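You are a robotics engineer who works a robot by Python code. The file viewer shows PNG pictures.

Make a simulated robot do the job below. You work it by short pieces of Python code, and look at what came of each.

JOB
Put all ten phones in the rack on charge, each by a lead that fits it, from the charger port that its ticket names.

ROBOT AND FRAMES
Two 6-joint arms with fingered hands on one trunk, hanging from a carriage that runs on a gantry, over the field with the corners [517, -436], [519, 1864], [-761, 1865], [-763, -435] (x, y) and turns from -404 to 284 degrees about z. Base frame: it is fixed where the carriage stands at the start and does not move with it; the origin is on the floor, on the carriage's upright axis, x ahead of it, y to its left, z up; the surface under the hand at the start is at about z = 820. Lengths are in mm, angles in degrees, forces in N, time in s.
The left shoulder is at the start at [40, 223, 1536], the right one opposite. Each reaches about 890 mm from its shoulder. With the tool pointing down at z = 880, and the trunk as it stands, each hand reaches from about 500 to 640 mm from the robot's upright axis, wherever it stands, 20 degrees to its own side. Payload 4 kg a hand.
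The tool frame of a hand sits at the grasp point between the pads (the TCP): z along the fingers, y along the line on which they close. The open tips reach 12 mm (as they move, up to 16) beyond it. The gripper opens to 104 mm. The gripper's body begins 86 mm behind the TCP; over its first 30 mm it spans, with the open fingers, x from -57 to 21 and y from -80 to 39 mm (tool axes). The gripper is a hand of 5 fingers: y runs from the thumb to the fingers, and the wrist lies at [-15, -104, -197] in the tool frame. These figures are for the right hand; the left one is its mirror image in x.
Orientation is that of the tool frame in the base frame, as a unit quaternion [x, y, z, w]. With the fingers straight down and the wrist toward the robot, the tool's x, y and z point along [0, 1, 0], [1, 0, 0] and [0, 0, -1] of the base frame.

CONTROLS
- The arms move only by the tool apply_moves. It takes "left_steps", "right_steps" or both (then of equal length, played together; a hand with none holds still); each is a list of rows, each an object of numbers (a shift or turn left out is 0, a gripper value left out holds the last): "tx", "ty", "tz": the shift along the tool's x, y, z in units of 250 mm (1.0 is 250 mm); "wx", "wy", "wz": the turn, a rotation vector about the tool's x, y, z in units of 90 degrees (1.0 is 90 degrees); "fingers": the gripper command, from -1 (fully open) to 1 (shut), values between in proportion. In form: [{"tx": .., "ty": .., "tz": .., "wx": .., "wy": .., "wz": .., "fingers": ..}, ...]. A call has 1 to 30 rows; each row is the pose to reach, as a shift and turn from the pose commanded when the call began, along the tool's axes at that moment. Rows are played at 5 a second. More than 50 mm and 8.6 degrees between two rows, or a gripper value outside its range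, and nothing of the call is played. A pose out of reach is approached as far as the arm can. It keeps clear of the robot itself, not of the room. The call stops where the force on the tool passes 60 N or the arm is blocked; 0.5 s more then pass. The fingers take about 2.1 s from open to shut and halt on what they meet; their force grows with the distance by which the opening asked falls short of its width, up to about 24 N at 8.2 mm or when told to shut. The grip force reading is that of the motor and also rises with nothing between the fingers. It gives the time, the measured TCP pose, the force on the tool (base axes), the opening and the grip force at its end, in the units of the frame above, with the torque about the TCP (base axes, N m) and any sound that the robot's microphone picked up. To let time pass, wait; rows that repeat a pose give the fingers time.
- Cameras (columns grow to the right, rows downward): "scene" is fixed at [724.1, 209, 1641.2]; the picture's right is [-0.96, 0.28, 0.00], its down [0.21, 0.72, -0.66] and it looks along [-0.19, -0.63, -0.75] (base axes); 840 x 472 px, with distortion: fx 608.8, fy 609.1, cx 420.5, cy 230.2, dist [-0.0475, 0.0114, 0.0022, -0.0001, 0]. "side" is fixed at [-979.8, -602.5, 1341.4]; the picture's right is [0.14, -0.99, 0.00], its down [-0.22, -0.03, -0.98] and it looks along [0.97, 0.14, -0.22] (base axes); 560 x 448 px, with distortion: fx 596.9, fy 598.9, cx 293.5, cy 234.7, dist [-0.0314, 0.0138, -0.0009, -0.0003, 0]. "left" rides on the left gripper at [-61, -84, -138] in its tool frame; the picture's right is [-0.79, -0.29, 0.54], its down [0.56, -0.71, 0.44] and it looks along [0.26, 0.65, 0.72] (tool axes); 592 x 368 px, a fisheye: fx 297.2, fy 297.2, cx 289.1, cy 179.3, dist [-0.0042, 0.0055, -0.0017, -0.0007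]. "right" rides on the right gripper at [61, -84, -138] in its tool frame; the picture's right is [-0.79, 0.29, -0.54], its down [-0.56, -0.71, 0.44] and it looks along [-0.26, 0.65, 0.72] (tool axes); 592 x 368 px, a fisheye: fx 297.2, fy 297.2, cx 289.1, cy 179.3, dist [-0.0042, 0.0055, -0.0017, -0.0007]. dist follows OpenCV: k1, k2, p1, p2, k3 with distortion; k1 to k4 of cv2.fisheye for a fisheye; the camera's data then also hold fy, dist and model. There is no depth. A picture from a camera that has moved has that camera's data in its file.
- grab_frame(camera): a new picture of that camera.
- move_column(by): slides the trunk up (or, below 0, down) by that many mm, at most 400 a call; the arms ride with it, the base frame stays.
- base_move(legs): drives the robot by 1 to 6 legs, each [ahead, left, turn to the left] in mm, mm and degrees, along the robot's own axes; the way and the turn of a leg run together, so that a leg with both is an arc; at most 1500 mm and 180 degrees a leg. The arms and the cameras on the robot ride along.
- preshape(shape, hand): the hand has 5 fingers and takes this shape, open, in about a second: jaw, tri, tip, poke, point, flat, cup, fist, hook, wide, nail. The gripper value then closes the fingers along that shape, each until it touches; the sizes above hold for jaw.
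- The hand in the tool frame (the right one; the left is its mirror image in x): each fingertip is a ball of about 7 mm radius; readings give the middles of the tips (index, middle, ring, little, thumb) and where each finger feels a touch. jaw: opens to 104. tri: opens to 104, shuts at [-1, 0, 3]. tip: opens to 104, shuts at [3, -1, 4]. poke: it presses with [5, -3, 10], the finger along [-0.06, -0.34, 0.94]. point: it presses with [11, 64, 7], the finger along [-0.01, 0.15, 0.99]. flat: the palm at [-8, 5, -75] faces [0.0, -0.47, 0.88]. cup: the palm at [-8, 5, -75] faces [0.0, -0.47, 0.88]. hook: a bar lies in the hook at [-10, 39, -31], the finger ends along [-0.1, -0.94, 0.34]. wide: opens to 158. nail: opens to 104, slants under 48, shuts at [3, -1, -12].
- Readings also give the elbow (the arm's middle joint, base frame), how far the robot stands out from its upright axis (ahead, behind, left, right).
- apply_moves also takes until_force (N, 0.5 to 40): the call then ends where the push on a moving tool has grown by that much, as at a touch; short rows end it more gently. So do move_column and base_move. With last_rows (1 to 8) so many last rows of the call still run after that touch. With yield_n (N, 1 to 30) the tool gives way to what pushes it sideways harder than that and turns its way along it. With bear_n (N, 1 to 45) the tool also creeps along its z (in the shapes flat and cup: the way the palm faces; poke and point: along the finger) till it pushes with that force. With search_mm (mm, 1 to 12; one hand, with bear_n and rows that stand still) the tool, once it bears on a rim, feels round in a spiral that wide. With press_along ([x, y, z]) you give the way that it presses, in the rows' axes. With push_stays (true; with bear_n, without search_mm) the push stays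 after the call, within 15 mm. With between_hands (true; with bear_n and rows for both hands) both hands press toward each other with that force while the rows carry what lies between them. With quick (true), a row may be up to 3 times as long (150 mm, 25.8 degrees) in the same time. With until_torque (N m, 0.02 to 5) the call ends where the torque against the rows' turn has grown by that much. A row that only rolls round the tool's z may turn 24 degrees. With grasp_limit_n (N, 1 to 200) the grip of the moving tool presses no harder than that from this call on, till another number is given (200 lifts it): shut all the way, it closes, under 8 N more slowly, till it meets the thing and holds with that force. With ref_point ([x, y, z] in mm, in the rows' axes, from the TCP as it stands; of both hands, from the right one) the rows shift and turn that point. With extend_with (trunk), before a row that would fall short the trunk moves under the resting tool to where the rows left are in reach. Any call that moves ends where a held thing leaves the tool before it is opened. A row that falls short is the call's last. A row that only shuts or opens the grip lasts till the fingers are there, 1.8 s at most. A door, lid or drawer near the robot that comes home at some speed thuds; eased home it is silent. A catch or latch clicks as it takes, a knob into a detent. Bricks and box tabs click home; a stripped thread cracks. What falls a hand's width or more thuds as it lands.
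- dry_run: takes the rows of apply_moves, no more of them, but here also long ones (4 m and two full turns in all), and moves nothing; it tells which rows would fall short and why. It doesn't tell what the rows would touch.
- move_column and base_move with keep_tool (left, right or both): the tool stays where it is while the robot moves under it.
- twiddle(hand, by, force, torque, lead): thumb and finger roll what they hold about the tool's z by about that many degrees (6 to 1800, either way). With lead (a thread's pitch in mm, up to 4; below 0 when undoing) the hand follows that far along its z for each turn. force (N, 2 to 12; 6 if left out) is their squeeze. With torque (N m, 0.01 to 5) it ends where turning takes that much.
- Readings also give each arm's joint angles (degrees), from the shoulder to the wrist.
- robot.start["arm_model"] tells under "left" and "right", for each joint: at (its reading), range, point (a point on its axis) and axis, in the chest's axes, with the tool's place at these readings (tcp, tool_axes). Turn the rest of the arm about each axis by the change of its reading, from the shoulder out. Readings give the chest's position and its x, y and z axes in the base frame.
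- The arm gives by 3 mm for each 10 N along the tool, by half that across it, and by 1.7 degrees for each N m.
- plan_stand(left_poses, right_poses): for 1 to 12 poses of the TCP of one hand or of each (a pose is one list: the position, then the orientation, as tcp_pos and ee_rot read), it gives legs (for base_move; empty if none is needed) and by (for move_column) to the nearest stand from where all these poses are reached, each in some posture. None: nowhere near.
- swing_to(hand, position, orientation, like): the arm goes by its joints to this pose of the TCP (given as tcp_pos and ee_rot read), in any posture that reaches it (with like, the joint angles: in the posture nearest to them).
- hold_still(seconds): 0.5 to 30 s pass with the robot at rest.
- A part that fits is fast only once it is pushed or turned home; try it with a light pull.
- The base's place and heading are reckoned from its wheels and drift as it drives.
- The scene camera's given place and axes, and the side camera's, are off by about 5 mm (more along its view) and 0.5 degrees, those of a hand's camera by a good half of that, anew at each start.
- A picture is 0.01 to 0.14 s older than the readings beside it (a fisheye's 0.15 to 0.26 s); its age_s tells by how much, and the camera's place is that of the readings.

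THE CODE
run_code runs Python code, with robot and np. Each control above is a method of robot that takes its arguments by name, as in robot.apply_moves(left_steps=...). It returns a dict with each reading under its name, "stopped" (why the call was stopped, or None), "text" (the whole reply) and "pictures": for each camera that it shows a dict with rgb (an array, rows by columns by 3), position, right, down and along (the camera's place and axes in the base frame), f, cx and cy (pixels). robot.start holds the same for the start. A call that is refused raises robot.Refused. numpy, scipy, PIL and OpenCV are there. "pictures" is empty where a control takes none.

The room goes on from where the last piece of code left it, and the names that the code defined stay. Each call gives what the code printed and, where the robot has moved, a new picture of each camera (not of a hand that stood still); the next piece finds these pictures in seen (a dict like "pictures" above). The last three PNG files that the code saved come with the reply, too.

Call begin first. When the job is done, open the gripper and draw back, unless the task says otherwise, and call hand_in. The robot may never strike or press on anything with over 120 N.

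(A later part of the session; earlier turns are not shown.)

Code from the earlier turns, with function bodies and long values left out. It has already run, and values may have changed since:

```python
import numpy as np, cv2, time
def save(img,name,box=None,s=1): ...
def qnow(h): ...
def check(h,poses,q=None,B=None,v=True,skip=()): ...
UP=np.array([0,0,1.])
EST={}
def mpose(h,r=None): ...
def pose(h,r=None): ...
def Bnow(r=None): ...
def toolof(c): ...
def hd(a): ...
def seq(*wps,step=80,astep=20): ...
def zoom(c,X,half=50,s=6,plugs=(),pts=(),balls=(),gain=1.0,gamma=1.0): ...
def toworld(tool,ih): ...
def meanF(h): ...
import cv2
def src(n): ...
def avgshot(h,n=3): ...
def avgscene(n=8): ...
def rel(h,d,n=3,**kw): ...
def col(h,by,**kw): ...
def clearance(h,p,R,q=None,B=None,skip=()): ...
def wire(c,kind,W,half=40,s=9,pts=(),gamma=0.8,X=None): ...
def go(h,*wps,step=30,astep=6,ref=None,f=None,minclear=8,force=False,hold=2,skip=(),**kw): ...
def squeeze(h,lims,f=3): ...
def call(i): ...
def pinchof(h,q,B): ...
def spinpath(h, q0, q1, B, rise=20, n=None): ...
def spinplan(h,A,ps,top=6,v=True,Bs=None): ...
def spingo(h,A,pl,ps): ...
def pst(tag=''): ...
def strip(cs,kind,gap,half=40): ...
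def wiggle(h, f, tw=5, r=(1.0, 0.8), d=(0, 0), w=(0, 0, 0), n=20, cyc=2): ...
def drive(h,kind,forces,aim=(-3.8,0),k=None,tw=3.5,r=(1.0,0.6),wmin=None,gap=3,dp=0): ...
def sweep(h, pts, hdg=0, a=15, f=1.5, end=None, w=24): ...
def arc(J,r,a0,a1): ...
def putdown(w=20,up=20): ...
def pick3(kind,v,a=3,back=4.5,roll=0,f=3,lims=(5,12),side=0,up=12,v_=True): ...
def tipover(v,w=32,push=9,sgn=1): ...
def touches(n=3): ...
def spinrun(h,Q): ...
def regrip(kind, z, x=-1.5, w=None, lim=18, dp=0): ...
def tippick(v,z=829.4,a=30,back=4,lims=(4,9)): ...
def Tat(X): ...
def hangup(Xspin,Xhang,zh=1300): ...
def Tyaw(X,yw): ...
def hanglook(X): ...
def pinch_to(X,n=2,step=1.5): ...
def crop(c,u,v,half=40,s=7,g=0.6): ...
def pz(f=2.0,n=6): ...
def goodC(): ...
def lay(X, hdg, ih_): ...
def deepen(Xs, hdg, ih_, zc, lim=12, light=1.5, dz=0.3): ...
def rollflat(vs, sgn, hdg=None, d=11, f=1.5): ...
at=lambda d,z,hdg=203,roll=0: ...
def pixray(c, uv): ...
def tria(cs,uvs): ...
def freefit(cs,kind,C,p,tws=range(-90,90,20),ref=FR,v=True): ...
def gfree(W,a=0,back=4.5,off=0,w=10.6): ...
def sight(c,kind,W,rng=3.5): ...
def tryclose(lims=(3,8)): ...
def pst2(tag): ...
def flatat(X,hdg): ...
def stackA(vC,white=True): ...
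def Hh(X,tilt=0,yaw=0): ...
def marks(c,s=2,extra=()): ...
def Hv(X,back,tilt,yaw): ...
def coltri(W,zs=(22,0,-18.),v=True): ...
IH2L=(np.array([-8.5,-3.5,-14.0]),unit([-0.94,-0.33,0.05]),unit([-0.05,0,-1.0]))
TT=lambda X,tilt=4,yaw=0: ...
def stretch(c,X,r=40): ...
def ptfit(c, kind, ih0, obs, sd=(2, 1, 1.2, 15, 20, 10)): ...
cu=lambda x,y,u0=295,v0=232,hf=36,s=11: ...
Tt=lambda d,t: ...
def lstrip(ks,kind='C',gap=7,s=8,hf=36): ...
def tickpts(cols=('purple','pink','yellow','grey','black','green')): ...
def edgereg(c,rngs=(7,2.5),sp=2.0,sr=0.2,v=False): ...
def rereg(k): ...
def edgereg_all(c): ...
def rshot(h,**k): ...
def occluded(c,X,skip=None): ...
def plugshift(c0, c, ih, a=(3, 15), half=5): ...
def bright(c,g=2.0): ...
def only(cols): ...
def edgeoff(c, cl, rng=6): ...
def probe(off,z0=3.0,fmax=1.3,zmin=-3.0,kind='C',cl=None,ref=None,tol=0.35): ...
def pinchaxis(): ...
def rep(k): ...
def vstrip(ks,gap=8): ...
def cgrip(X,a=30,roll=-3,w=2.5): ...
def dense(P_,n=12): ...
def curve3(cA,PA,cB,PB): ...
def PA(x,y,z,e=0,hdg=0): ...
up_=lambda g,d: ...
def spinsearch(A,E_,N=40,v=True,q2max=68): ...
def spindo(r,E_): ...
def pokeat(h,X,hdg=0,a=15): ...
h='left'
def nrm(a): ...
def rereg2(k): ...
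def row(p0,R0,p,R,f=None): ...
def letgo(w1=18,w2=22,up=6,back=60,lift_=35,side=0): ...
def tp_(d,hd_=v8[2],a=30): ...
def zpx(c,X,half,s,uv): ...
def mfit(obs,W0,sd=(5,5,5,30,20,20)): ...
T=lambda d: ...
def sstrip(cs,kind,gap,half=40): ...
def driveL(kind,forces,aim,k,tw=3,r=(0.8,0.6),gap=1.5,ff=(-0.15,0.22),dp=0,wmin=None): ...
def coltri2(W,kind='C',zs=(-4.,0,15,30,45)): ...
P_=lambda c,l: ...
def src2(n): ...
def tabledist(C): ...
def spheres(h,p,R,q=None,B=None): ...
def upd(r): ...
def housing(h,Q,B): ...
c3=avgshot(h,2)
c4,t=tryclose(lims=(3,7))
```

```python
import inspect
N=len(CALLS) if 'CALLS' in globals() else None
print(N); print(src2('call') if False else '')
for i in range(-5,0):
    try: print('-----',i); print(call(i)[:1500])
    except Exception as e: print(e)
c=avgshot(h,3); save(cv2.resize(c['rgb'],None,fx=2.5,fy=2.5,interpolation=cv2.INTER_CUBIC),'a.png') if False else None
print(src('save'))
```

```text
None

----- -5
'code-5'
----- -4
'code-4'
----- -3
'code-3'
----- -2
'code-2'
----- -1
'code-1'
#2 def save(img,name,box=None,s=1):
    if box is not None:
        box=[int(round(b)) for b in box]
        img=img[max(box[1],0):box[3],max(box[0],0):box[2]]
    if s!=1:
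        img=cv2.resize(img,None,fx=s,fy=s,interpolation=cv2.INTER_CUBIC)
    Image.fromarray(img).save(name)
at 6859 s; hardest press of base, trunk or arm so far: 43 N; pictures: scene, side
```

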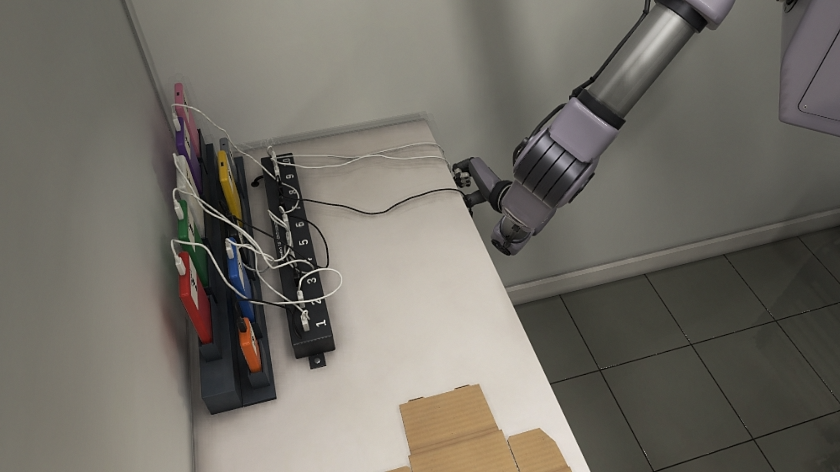

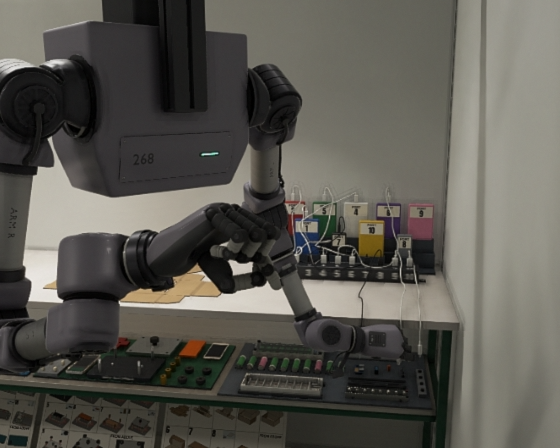

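```python
save(c['rgb'],'a.png',(200,140,400,320),6)
print(touches()); print(pose(h)[0], qnow(h).round(), Bnow()); print(IH2L)
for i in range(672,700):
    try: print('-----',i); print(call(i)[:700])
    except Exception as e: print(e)
```

```text
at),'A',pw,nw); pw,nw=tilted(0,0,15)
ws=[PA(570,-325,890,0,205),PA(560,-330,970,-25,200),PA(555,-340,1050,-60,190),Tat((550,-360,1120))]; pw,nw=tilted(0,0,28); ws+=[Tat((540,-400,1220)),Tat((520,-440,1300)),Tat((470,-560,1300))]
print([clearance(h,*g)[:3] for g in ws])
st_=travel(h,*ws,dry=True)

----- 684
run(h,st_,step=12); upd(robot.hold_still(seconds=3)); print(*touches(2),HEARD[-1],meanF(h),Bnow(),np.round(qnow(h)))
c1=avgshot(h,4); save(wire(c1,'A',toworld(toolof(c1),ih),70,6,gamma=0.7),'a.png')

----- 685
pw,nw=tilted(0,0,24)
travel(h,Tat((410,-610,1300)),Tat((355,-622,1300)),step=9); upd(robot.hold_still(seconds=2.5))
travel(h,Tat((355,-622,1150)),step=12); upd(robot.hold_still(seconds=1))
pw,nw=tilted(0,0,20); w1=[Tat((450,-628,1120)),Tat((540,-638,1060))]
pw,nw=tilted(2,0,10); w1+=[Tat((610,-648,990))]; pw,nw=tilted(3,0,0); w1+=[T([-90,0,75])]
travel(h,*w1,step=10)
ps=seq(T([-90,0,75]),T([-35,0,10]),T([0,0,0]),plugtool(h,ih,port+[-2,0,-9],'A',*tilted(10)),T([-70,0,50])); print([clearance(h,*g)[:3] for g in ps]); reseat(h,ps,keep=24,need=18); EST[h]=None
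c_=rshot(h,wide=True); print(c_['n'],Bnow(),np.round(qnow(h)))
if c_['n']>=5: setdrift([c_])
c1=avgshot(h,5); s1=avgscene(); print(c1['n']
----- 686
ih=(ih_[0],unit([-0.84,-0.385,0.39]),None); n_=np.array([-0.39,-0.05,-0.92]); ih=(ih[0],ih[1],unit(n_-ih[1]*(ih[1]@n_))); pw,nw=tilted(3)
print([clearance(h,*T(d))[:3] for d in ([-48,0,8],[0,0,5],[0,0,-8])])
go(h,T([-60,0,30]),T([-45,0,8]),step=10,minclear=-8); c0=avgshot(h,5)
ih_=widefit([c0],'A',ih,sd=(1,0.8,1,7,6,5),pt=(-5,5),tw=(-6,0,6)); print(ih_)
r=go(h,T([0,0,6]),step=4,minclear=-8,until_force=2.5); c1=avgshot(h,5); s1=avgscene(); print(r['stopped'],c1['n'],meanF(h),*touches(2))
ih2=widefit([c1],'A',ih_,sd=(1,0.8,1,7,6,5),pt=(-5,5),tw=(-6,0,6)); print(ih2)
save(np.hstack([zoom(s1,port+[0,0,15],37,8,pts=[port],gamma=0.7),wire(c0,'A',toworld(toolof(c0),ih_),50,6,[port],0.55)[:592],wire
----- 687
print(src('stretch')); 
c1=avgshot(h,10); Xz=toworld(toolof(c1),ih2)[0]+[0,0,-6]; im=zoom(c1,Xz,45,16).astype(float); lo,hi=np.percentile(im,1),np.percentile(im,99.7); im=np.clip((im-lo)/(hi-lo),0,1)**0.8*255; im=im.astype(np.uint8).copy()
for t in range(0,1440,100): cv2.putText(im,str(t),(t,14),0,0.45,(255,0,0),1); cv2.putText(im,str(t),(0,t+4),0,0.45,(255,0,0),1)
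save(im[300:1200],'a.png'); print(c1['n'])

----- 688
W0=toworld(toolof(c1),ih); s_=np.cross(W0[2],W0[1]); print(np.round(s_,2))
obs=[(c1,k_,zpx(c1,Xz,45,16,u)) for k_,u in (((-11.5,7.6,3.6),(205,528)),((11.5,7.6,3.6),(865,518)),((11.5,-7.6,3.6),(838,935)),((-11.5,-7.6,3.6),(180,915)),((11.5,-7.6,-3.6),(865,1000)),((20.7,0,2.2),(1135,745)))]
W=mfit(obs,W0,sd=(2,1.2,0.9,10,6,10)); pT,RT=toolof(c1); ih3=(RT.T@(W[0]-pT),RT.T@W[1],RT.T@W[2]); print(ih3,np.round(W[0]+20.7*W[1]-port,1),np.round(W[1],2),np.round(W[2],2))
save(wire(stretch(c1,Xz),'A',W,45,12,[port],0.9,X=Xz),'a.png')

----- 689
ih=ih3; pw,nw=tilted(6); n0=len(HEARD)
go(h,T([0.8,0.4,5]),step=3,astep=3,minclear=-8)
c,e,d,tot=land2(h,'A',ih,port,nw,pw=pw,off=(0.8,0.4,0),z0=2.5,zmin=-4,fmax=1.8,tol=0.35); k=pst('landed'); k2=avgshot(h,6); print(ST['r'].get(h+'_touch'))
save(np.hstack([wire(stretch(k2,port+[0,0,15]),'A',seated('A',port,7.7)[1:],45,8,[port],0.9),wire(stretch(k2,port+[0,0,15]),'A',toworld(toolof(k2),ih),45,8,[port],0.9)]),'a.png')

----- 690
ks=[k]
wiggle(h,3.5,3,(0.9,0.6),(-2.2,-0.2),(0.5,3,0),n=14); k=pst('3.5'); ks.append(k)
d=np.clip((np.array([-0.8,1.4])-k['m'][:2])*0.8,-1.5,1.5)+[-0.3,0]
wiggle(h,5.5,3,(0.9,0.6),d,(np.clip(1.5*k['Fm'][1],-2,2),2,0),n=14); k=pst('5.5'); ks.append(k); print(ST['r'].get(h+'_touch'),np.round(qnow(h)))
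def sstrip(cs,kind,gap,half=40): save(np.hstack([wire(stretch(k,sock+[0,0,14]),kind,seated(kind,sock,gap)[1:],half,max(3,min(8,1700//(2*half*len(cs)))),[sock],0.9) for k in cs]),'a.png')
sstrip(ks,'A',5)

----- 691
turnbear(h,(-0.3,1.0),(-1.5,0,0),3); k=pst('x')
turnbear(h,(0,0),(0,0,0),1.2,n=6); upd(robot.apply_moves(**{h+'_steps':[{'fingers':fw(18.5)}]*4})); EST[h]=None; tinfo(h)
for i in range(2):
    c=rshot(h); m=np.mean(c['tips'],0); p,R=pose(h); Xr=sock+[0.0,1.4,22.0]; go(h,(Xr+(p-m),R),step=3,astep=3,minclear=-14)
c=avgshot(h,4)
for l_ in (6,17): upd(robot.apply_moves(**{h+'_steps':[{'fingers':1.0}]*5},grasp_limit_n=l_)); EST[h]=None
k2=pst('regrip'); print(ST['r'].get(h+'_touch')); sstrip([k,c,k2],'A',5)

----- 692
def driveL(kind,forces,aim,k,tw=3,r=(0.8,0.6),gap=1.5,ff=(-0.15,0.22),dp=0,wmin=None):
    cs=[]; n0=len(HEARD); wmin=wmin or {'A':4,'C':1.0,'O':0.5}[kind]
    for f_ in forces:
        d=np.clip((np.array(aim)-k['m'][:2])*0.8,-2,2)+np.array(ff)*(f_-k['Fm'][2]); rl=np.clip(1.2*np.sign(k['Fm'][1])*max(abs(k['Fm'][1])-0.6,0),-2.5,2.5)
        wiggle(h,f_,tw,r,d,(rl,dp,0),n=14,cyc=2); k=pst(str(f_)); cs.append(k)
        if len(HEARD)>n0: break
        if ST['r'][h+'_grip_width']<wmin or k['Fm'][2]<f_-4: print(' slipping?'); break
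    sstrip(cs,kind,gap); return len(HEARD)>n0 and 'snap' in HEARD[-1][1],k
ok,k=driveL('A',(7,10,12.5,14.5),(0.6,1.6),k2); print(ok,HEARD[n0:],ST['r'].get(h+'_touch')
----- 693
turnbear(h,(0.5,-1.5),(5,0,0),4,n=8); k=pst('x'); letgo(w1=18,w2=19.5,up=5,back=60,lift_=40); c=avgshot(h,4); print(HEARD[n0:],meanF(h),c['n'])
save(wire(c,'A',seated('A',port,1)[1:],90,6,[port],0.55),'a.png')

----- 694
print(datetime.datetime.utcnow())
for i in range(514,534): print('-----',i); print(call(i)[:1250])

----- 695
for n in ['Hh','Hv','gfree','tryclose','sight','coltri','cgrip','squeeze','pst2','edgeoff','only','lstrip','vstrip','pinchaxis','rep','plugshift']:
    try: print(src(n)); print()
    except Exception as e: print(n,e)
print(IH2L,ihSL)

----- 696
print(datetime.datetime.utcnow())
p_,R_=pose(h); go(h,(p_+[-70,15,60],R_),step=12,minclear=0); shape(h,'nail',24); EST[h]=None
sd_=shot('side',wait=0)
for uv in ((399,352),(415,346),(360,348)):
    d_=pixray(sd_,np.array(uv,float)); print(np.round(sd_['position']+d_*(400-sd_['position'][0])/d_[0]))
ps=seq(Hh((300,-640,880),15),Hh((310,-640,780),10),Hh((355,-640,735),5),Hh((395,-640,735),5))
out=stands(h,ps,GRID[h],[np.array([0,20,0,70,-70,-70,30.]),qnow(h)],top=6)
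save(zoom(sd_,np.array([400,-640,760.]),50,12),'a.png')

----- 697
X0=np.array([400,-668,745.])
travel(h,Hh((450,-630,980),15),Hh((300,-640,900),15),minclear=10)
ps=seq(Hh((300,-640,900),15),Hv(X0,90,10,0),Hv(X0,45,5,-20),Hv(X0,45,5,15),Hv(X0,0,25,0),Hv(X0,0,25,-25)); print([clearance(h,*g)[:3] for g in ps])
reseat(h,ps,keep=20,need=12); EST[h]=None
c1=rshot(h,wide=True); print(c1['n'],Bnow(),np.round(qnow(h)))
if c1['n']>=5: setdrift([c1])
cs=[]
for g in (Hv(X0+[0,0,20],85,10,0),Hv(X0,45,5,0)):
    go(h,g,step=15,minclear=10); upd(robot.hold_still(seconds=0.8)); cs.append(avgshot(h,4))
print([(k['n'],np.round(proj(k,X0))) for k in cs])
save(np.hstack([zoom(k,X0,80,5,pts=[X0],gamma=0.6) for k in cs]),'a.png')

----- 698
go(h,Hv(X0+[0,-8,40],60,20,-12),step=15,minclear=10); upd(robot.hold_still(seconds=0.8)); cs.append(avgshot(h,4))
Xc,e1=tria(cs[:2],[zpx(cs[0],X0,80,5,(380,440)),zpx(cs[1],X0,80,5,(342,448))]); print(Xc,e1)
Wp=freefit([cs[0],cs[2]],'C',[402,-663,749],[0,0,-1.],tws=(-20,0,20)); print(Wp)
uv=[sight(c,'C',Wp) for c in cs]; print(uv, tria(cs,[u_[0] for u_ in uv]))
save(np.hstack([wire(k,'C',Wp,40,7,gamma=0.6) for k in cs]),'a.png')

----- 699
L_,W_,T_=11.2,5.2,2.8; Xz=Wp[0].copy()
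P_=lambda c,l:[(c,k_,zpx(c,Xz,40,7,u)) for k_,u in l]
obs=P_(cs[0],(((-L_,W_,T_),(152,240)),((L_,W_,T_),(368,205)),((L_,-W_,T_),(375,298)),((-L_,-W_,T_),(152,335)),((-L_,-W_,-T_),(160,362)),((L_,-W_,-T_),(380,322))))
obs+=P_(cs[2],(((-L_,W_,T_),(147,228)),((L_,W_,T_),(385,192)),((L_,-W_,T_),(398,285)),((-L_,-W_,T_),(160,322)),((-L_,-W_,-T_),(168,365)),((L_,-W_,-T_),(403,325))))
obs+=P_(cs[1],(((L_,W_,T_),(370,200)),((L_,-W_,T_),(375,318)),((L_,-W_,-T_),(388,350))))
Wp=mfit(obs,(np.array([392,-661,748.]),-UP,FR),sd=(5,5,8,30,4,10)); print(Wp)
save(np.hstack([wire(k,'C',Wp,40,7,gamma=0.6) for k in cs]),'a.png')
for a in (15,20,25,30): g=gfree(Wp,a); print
at 6860 s; hardest press of base, trunk or arm so far: 43 N; pictures: scene, side, a.png
```

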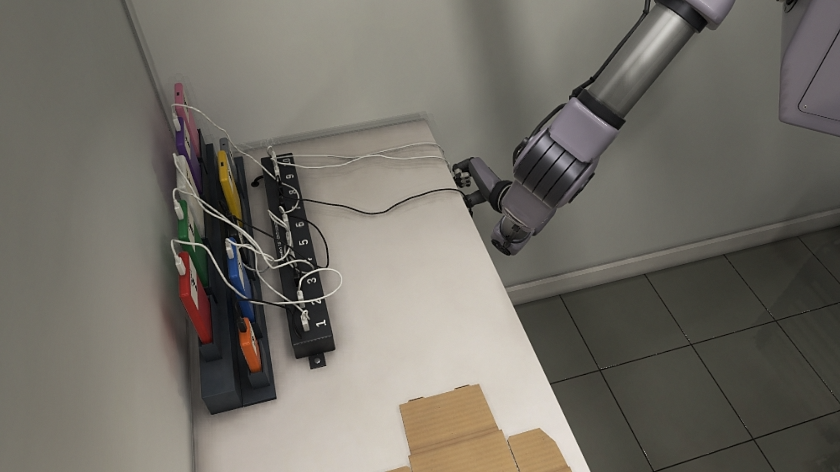

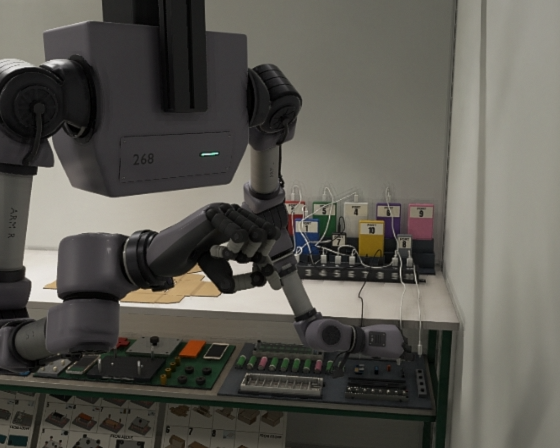

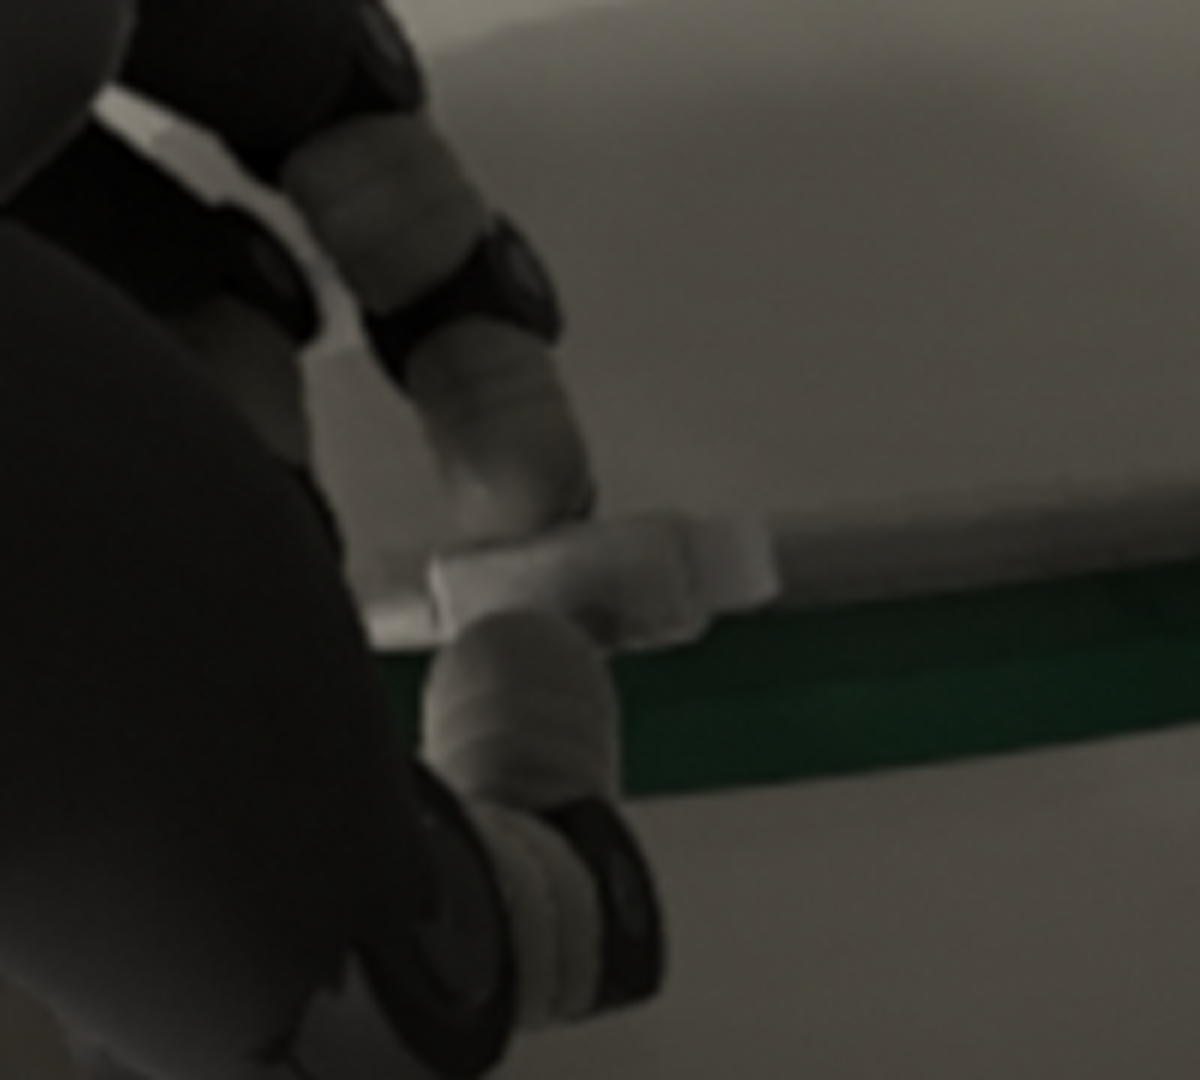

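```python
print(touches()); print(pose(h)[0], qnow(h).round(), Bnow()); print(IH2L)
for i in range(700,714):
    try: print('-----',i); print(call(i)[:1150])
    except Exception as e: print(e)
```

```text
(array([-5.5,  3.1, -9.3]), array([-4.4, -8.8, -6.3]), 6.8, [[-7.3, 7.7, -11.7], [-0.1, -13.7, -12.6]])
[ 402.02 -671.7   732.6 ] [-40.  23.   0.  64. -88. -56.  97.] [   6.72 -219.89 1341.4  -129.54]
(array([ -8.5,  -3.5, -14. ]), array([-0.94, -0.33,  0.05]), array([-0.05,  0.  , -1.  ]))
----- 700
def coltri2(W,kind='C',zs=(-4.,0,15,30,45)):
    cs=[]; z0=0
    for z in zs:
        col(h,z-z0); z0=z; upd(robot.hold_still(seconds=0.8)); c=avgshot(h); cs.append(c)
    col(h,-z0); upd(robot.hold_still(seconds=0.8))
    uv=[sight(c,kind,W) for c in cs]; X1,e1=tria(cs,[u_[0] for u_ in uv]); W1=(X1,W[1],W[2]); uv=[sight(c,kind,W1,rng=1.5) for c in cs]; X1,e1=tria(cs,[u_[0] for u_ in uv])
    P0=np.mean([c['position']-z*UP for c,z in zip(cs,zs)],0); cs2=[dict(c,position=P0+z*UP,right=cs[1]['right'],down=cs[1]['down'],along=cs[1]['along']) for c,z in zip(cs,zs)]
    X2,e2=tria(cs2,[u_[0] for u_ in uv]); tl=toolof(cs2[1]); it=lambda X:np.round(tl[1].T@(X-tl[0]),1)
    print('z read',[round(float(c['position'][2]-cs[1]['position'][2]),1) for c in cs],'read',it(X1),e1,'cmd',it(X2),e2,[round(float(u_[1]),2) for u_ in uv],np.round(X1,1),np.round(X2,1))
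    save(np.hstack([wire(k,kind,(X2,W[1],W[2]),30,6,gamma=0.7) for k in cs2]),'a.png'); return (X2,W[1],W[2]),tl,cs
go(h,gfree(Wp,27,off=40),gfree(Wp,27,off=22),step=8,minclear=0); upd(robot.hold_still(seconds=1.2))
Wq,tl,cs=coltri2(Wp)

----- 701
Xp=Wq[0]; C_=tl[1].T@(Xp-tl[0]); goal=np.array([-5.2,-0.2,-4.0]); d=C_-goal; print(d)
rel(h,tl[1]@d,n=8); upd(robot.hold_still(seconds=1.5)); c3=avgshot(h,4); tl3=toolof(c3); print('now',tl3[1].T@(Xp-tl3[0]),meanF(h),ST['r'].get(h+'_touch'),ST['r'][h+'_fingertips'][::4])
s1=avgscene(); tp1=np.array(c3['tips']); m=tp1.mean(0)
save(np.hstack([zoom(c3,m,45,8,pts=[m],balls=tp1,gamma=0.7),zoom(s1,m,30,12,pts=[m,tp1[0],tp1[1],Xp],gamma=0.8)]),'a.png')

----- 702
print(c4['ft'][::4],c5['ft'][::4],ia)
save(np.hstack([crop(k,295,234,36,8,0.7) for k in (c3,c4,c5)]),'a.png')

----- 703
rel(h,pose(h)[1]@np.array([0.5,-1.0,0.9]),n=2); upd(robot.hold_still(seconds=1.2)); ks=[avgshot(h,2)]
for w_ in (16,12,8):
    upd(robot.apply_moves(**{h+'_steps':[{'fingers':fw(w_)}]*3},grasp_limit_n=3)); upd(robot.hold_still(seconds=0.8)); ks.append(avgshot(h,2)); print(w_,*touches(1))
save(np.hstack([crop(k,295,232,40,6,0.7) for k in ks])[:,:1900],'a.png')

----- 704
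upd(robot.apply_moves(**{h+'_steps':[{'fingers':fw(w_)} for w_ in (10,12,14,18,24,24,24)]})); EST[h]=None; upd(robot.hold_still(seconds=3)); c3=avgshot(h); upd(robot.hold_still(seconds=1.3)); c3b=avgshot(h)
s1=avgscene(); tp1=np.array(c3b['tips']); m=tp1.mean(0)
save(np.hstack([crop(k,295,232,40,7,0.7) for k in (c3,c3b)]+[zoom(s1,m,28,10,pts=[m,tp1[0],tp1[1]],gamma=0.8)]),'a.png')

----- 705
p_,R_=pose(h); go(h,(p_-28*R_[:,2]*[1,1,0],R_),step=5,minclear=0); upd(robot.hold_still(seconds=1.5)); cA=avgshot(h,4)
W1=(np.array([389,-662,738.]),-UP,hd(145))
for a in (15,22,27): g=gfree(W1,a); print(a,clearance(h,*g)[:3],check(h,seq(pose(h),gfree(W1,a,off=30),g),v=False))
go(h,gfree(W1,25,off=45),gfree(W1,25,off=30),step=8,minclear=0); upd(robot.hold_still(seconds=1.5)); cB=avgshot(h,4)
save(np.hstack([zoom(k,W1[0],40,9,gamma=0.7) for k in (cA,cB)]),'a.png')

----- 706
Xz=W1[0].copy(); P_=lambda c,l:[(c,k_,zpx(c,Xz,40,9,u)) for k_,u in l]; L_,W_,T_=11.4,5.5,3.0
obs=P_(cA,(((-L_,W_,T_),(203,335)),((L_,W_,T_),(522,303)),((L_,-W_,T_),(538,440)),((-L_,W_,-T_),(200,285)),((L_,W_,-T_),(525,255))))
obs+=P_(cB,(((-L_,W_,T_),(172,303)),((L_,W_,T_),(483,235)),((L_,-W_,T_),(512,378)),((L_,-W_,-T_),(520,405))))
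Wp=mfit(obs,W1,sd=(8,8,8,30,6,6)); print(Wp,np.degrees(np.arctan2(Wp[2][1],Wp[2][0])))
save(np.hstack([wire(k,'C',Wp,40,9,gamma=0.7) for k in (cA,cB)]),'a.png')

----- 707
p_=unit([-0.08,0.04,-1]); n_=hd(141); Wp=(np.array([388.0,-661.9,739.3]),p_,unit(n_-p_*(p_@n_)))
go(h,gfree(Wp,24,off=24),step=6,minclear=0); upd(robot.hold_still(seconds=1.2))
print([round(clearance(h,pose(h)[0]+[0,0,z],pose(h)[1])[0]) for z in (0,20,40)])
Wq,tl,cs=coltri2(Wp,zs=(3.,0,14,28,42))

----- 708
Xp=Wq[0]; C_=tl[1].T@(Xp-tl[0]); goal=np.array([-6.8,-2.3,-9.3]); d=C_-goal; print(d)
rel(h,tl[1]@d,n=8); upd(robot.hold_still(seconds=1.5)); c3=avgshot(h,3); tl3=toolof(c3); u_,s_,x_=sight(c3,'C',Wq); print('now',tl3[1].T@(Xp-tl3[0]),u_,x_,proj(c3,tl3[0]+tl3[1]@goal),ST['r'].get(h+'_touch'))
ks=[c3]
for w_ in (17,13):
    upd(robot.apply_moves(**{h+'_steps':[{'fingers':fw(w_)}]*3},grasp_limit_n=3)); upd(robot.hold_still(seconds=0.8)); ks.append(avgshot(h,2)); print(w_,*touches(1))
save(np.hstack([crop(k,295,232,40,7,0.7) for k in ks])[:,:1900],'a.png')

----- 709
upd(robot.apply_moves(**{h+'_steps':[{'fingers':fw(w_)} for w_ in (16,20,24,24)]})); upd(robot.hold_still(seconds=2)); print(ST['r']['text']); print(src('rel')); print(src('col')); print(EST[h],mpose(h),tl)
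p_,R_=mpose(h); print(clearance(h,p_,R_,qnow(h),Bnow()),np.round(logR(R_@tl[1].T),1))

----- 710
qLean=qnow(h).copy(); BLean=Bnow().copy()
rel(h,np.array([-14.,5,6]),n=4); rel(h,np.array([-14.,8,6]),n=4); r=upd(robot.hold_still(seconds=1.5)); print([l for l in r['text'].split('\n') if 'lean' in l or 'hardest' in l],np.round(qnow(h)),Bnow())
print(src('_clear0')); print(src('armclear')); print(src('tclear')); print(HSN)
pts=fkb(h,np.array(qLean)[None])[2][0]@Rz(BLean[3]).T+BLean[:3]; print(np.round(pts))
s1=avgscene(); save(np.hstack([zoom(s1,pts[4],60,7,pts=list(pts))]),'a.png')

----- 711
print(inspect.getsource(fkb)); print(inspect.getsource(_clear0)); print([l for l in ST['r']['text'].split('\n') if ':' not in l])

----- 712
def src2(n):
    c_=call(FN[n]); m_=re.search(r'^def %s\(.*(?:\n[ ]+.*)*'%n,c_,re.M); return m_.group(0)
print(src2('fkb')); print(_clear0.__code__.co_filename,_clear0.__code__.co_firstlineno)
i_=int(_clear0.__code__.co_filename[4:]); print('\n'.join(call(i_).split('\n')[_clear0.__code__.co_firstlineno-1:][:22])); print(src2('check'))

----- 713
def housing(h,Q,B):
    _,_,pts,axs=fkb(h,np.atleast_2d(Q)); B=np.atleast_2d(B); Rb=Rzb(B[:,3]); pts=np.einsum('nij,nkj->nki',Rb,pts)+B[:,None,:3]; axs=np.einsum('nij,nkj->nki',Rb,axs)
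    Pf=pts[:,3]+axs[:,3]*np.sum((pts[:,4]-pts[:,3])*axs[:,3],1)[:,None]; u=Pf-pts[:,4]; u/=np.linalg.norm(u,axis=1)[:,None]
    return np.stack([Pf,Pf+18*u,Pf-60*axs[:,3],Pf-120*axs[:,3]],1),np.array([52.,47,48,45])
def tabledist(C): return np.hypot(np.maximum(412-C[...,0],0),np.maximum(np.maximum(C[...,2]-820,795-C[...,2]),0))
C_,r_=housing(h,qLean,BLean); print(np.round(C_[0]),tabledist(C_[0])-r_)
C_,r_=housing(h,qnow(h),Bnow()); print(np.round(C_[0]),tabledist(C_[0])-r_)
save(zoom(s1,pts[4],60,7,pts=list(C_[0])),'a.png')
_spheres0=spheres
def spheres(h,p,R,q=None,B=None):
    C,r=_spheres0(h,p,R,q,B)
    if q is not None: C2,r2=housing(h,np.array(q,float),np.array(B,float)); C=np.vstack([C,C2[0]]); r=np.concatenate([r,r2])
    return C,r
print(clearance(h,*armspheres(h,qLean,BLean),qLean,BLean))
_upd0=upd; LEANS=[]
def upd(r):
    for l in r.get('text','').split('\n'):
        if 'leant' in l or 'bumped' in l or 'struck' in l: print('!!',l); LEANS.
at 6862 s; hardest press of base, trunk or arm so far: 43 N; pictures: scene, side
```

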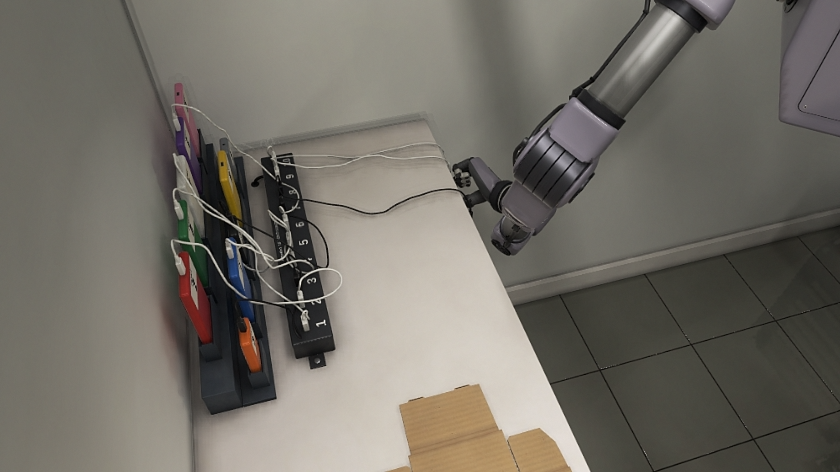

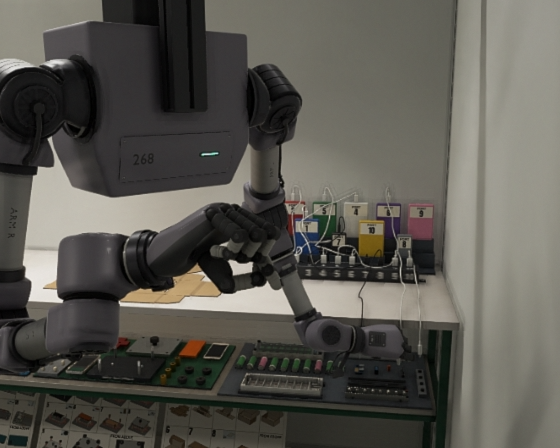

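```python
p_,R_=pose(h); ih=(np.array([-5.5,-2.5,-5.]),R_.T@-UP,R_.T@hd(131)); print(ih)
G=lambda X,a=24,az=180:gfree((np.array(X,float),-UP,hd(az)),a)
ws=[(p_+[-14,6,6],R_),G((376,-652,770),24,165),G((384,-648,807))]
ps=seq(pose(h),*ws,G((409,-648,807)),step=20,astep=8); print(check(h,ps,v=False)); print([clearance(h,*g)[:3] for g in ws])
go(h,*ws,step=10,astep=4,minclear=0); c1=avgshot(h,4); print(*touches(),c1['n'],np.round(qnow(h)),Bnow()); s1=avgscene()
m=np.mean(c1['tips'],0); print(m)
save(np.hstack([wire(stretch(c1,m),'C',toworld(toolof(c1),ih),50,7),zoom(c1,m,140,2.5,pts=[(412,y,z) for y in (-700,-650,-600) for z in (795,820)],gamma=0.7)]),'a.png')
```

```text
(array([-5.5, -2.5, -5. ]), array([-0.84, -0.22,  0.49]), array([-0.36, -0.45, -0.82]))
{'n': 8, 'bad': None, 'margin': 25, 'jump': 8, 'clear': (5.9, 'table', 7, 7), 'q': array([-39.,  21.,   0.,  83., -59., -82.,  71.])}
[(23.2, 'table', 10), (32.0, 'table', 10), (30.9, 'table', 7)]
[-3.7  3.1 -9.3] [-5.1 -8.8 -6. ] 6.8 [[-7.3, 7.7, -11.7], [-0.2, -12.4, -12.8]] 5 [-37.  19.   0.  84. -62. -83.  69.] [   6.72 -219.89 1341.4  -129.54]
[ 382.63 -646.18  810.31]
at 6867 s; hardest press of base, trunk or arm so far: 43 N; pictures: scene, left, side, a.png
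```

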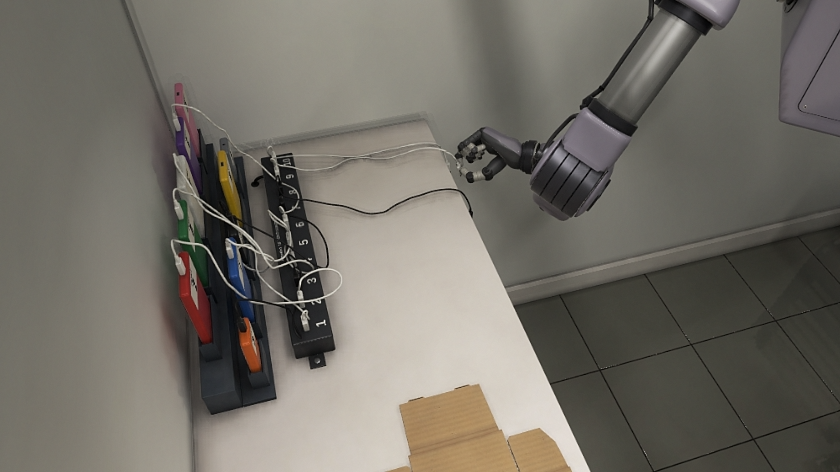

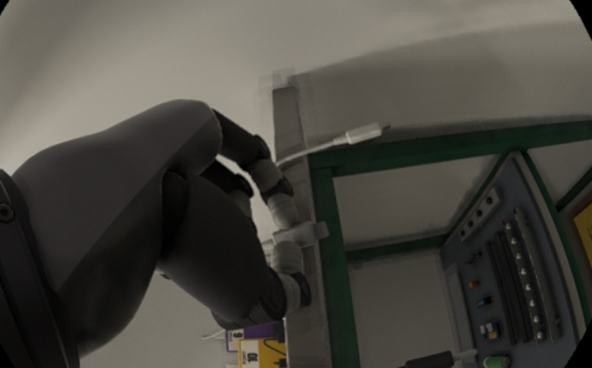

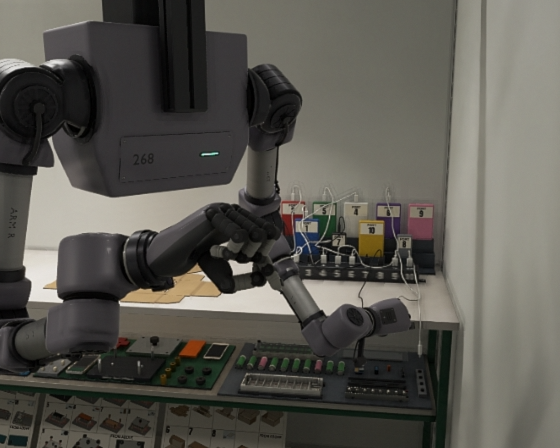

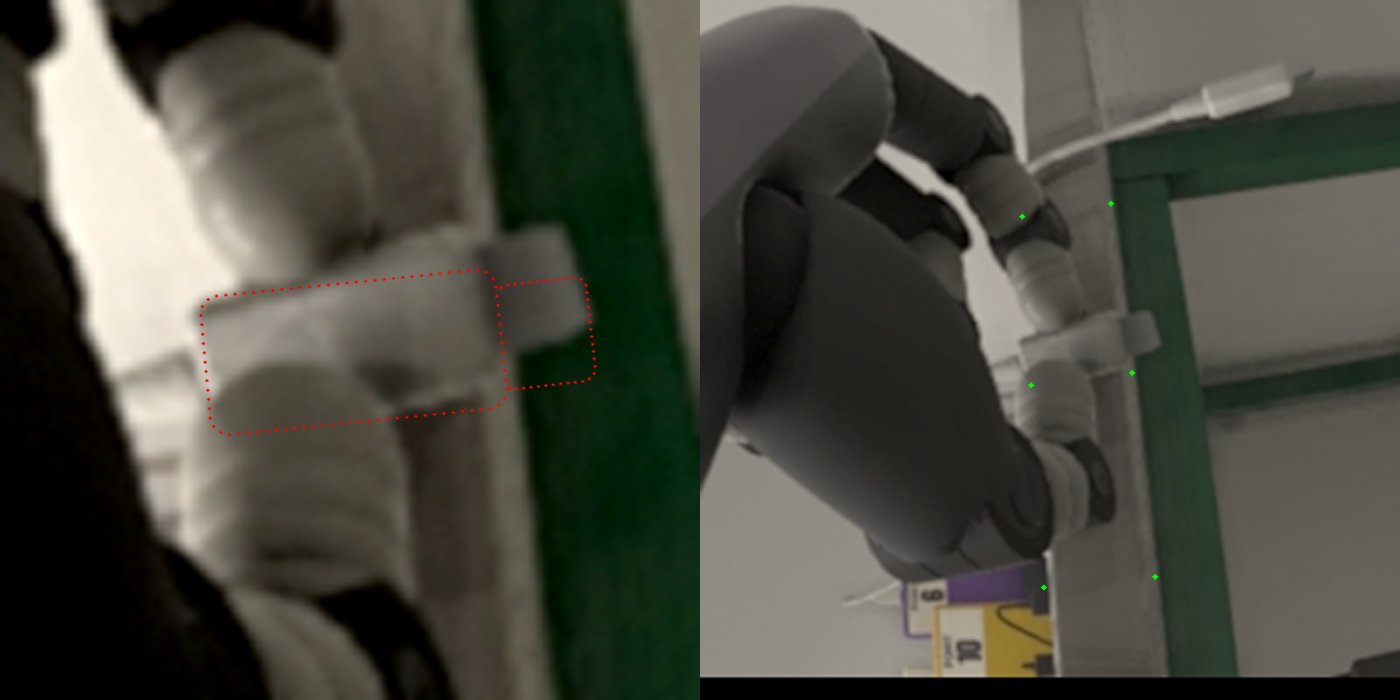

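```python
PX=lambda:[float(x) for x in pose(h)[1].T@np.array([1.,0,0])]
upd(robot.hold_still(seconds=0.8)); F0=meanF(h)
go(h,G((400,-648,807)),step=5,minclear=-14); ks=[avgshot(h,2)]; print(np.round(np.mean(ks[-1]['tips'],0),1),meanF(h)-F0)
for i in range(12):
    rel(h,[1.2,0,0],n=1); upd(robot.hold_still(seconds=0.8)); Fm=meanF(h)-F0
    if Fm[0]<-1.5: break
ks.append(avgshot(h,2)); print(i,np.round(np.mean(ks[-1]['tips'],0),1),Fm,*touches())
save(np.hstack([crop(k,295,232,45,8,0.7) for k in ks]),'a.png')
```

```text
[ 398.  -646.6  809.9] [-0.79 -0.2   0.24]
0 [ 397.4 -645.2  809.4] [-2.86 -0.16 -0.39] [-5.7  3.3 -8. ] [-1.6 -8.9 -5.9] 5.8 [[-7.0, 6.5, -13.0], [-0.2, -14.2, -13.5]]
at 6874 s; hardest press of base, trunk or arm so far: 43 N; pictures: scene, left, side, a.png
```

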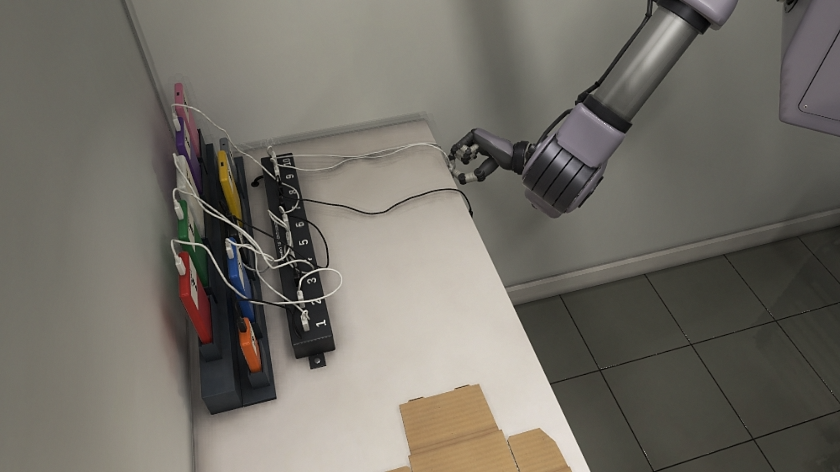

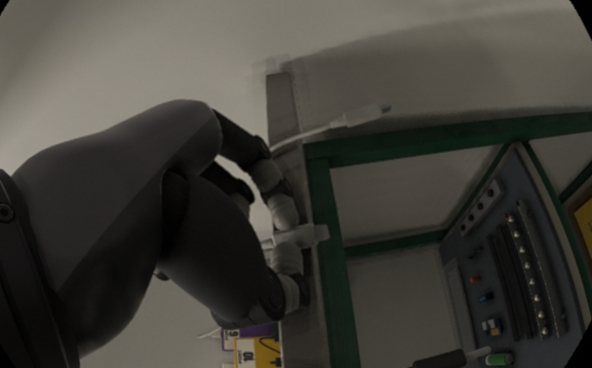

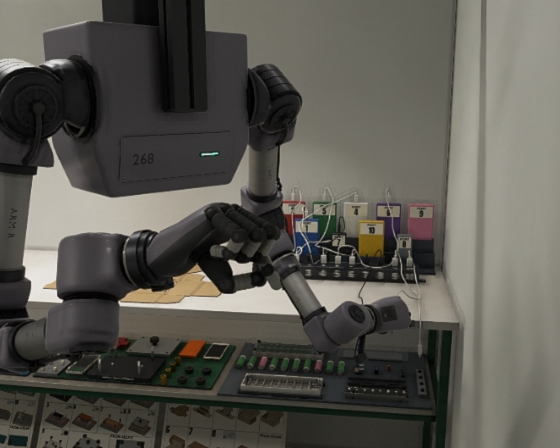

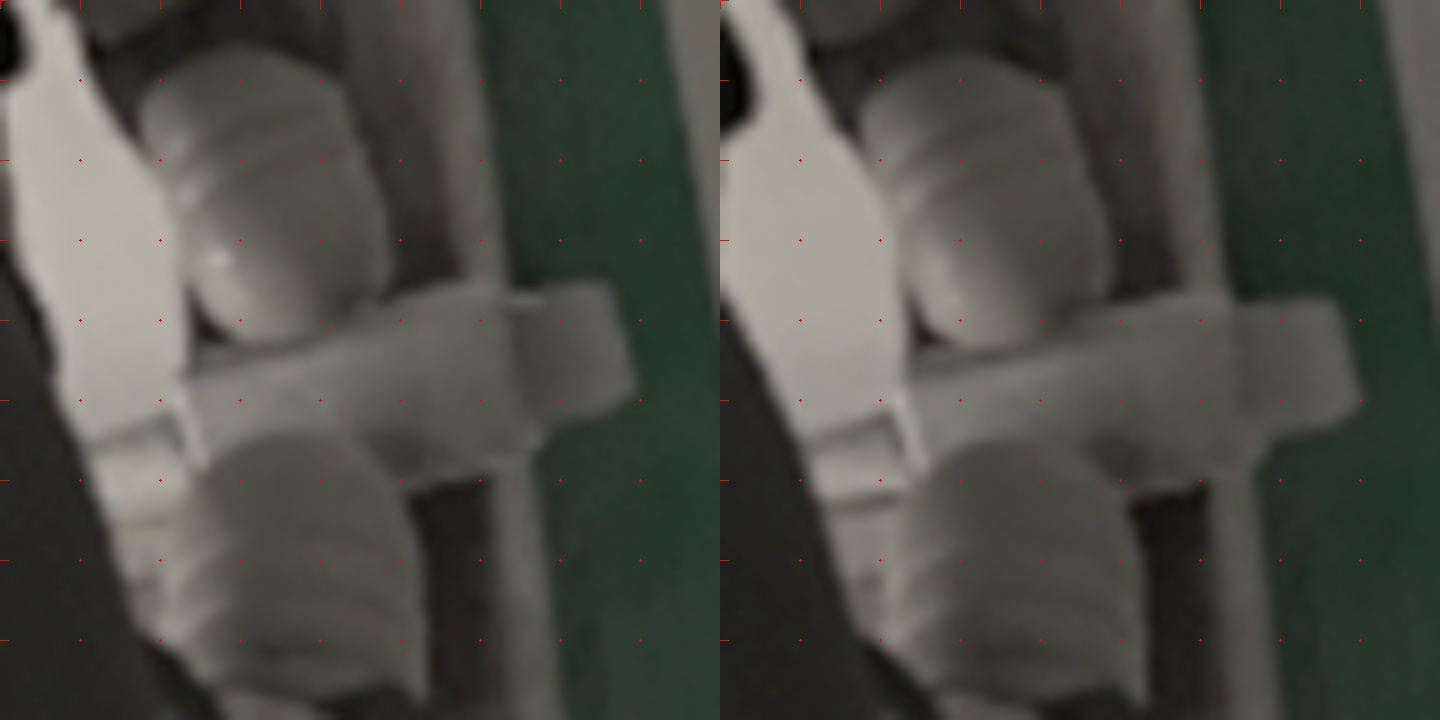

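```python
ks=[]
for lim,f_ in ((4,4),(2.5,5)):
    upd(robot.apply_moves(left_steps=[{'fingers':1.0}]*8,grasp_limit_n=lim,bear_n=f_,press_along=PX())); EST[h]=None
    ks.append(avgshot(h,2)); print(np.round(np.mean(ks[-1]['tips'],0),1),np.round(mpose(h)[0],1),meanF(h)-F0,*touches())
save(np.hstack([crop(k,295,232,45,8,0.7) for k in ks]),'a.png')
```

```text
[ 398.8 -646.5  809.2] [ 413.6 -647.5  809. ] [-3.57 -0.26  0.02] [-5.9  2.8 -8.1] [-2.1 -8.8 -7.1] 6.8 [[-6.9, 7.1, -12.2], [-0.6, -13.1, -12.7]]
[ 401.5 -645.3  809.3] [ 416.6 -648.   808.9] [-3.03 -0.21 -0.11] [-6.4  2.5 -8.3] [-0.7 -8.9 -8. ] 7.9 [[-6.9, 7.1, -12.2], [0.2, -14.0, -13.3]]
at 6882 s; hardest press of base, trunk or arm so far: 43 N; pictures: scene, side, a.png
```

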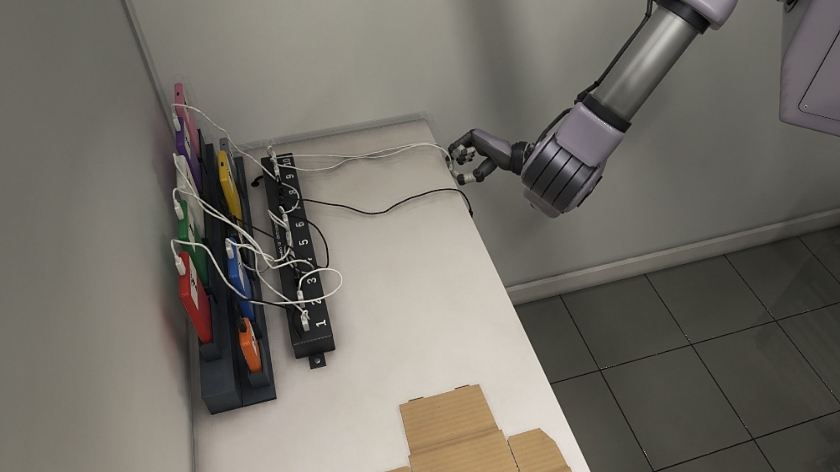

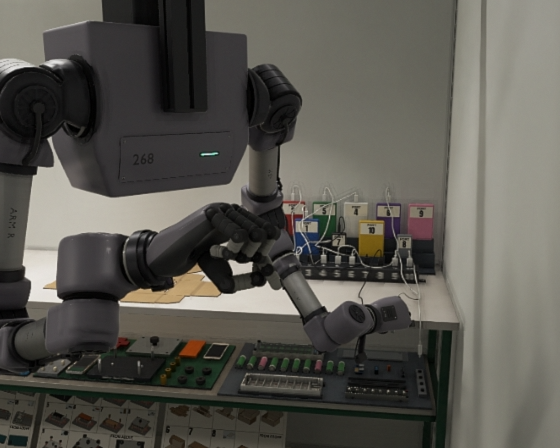

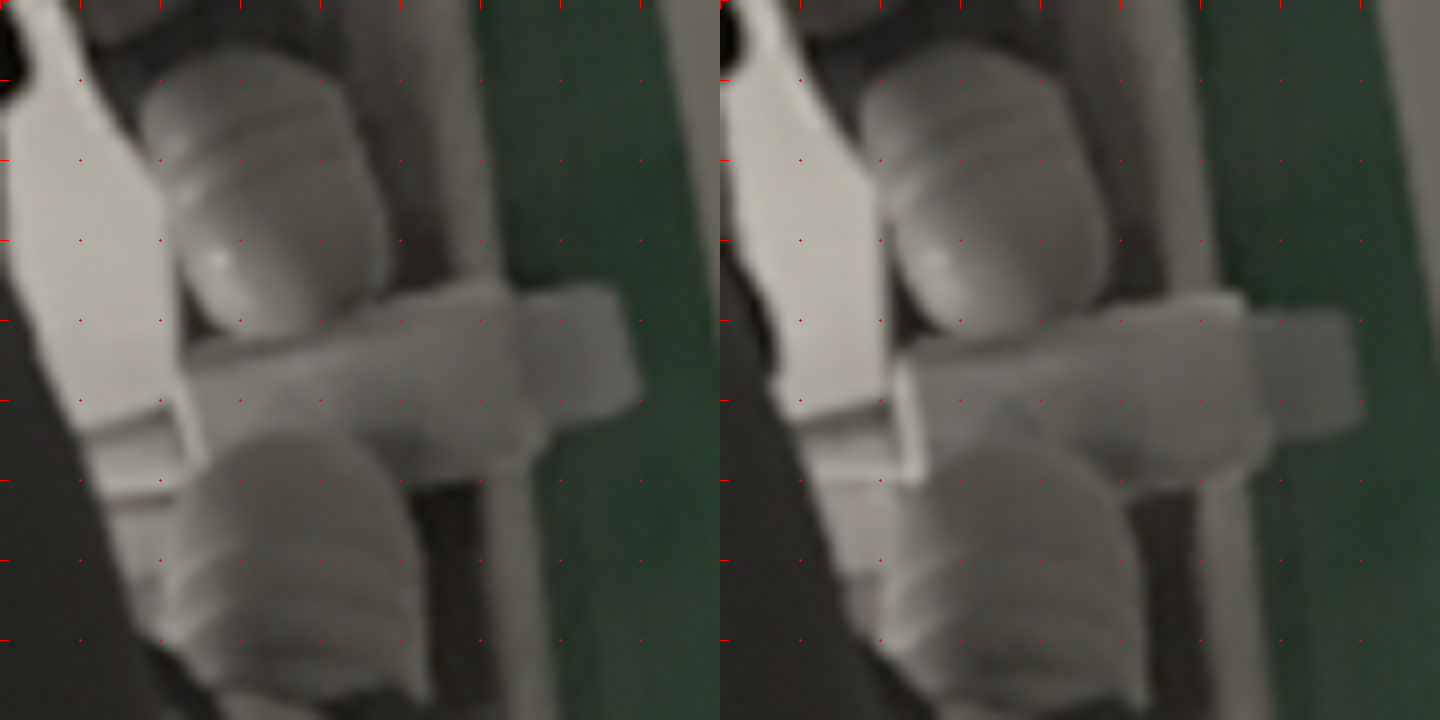

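```python
ks=[]
for lim,f_ in ((2.5,5.5),(2.5,6)):
    upd(robot.apply_moves(left_steps=[{'fingers':1.0}]*8,grasp_limit_n=lim,bear_n=f_,press_along=PX())); EST[h]=None
    ks.append(avgshot(h,2)); print(np.round(np.mean(ks[-1]['tips'],0),1),np.round(mpose(h)[0],1),meanF(h)-F0,*touches())
save(np.hstack([crop(k,295,232,45,8,0.7) for k in ks]),'a.png')
```

```text
[ 401.9 -646.1  808.8] [ 415.8 -648.5  808.9] [-6.4   0.65  0.97] [-5.9  2.9 -8.6] [-0.8 -9.4 -9. ] 8.3 [[-6.9, 7.1, -12.2], [0.2, -14.0, -13.3]]
[ 401.9 -646.2  809. ] [ 415.8 -648.5  808.9] [-5.42  0.49  1.09] [-5.9  2.8 -8.9] [-0.6 -9.  -8.8] 8.3 [[-6.9, 7.1, -12.2], [0.2, -14.0, -13.3]]
at 6891 s; hardest press of base, trunk or arm so far: 43 N; pictures: scene, side, a.png
```

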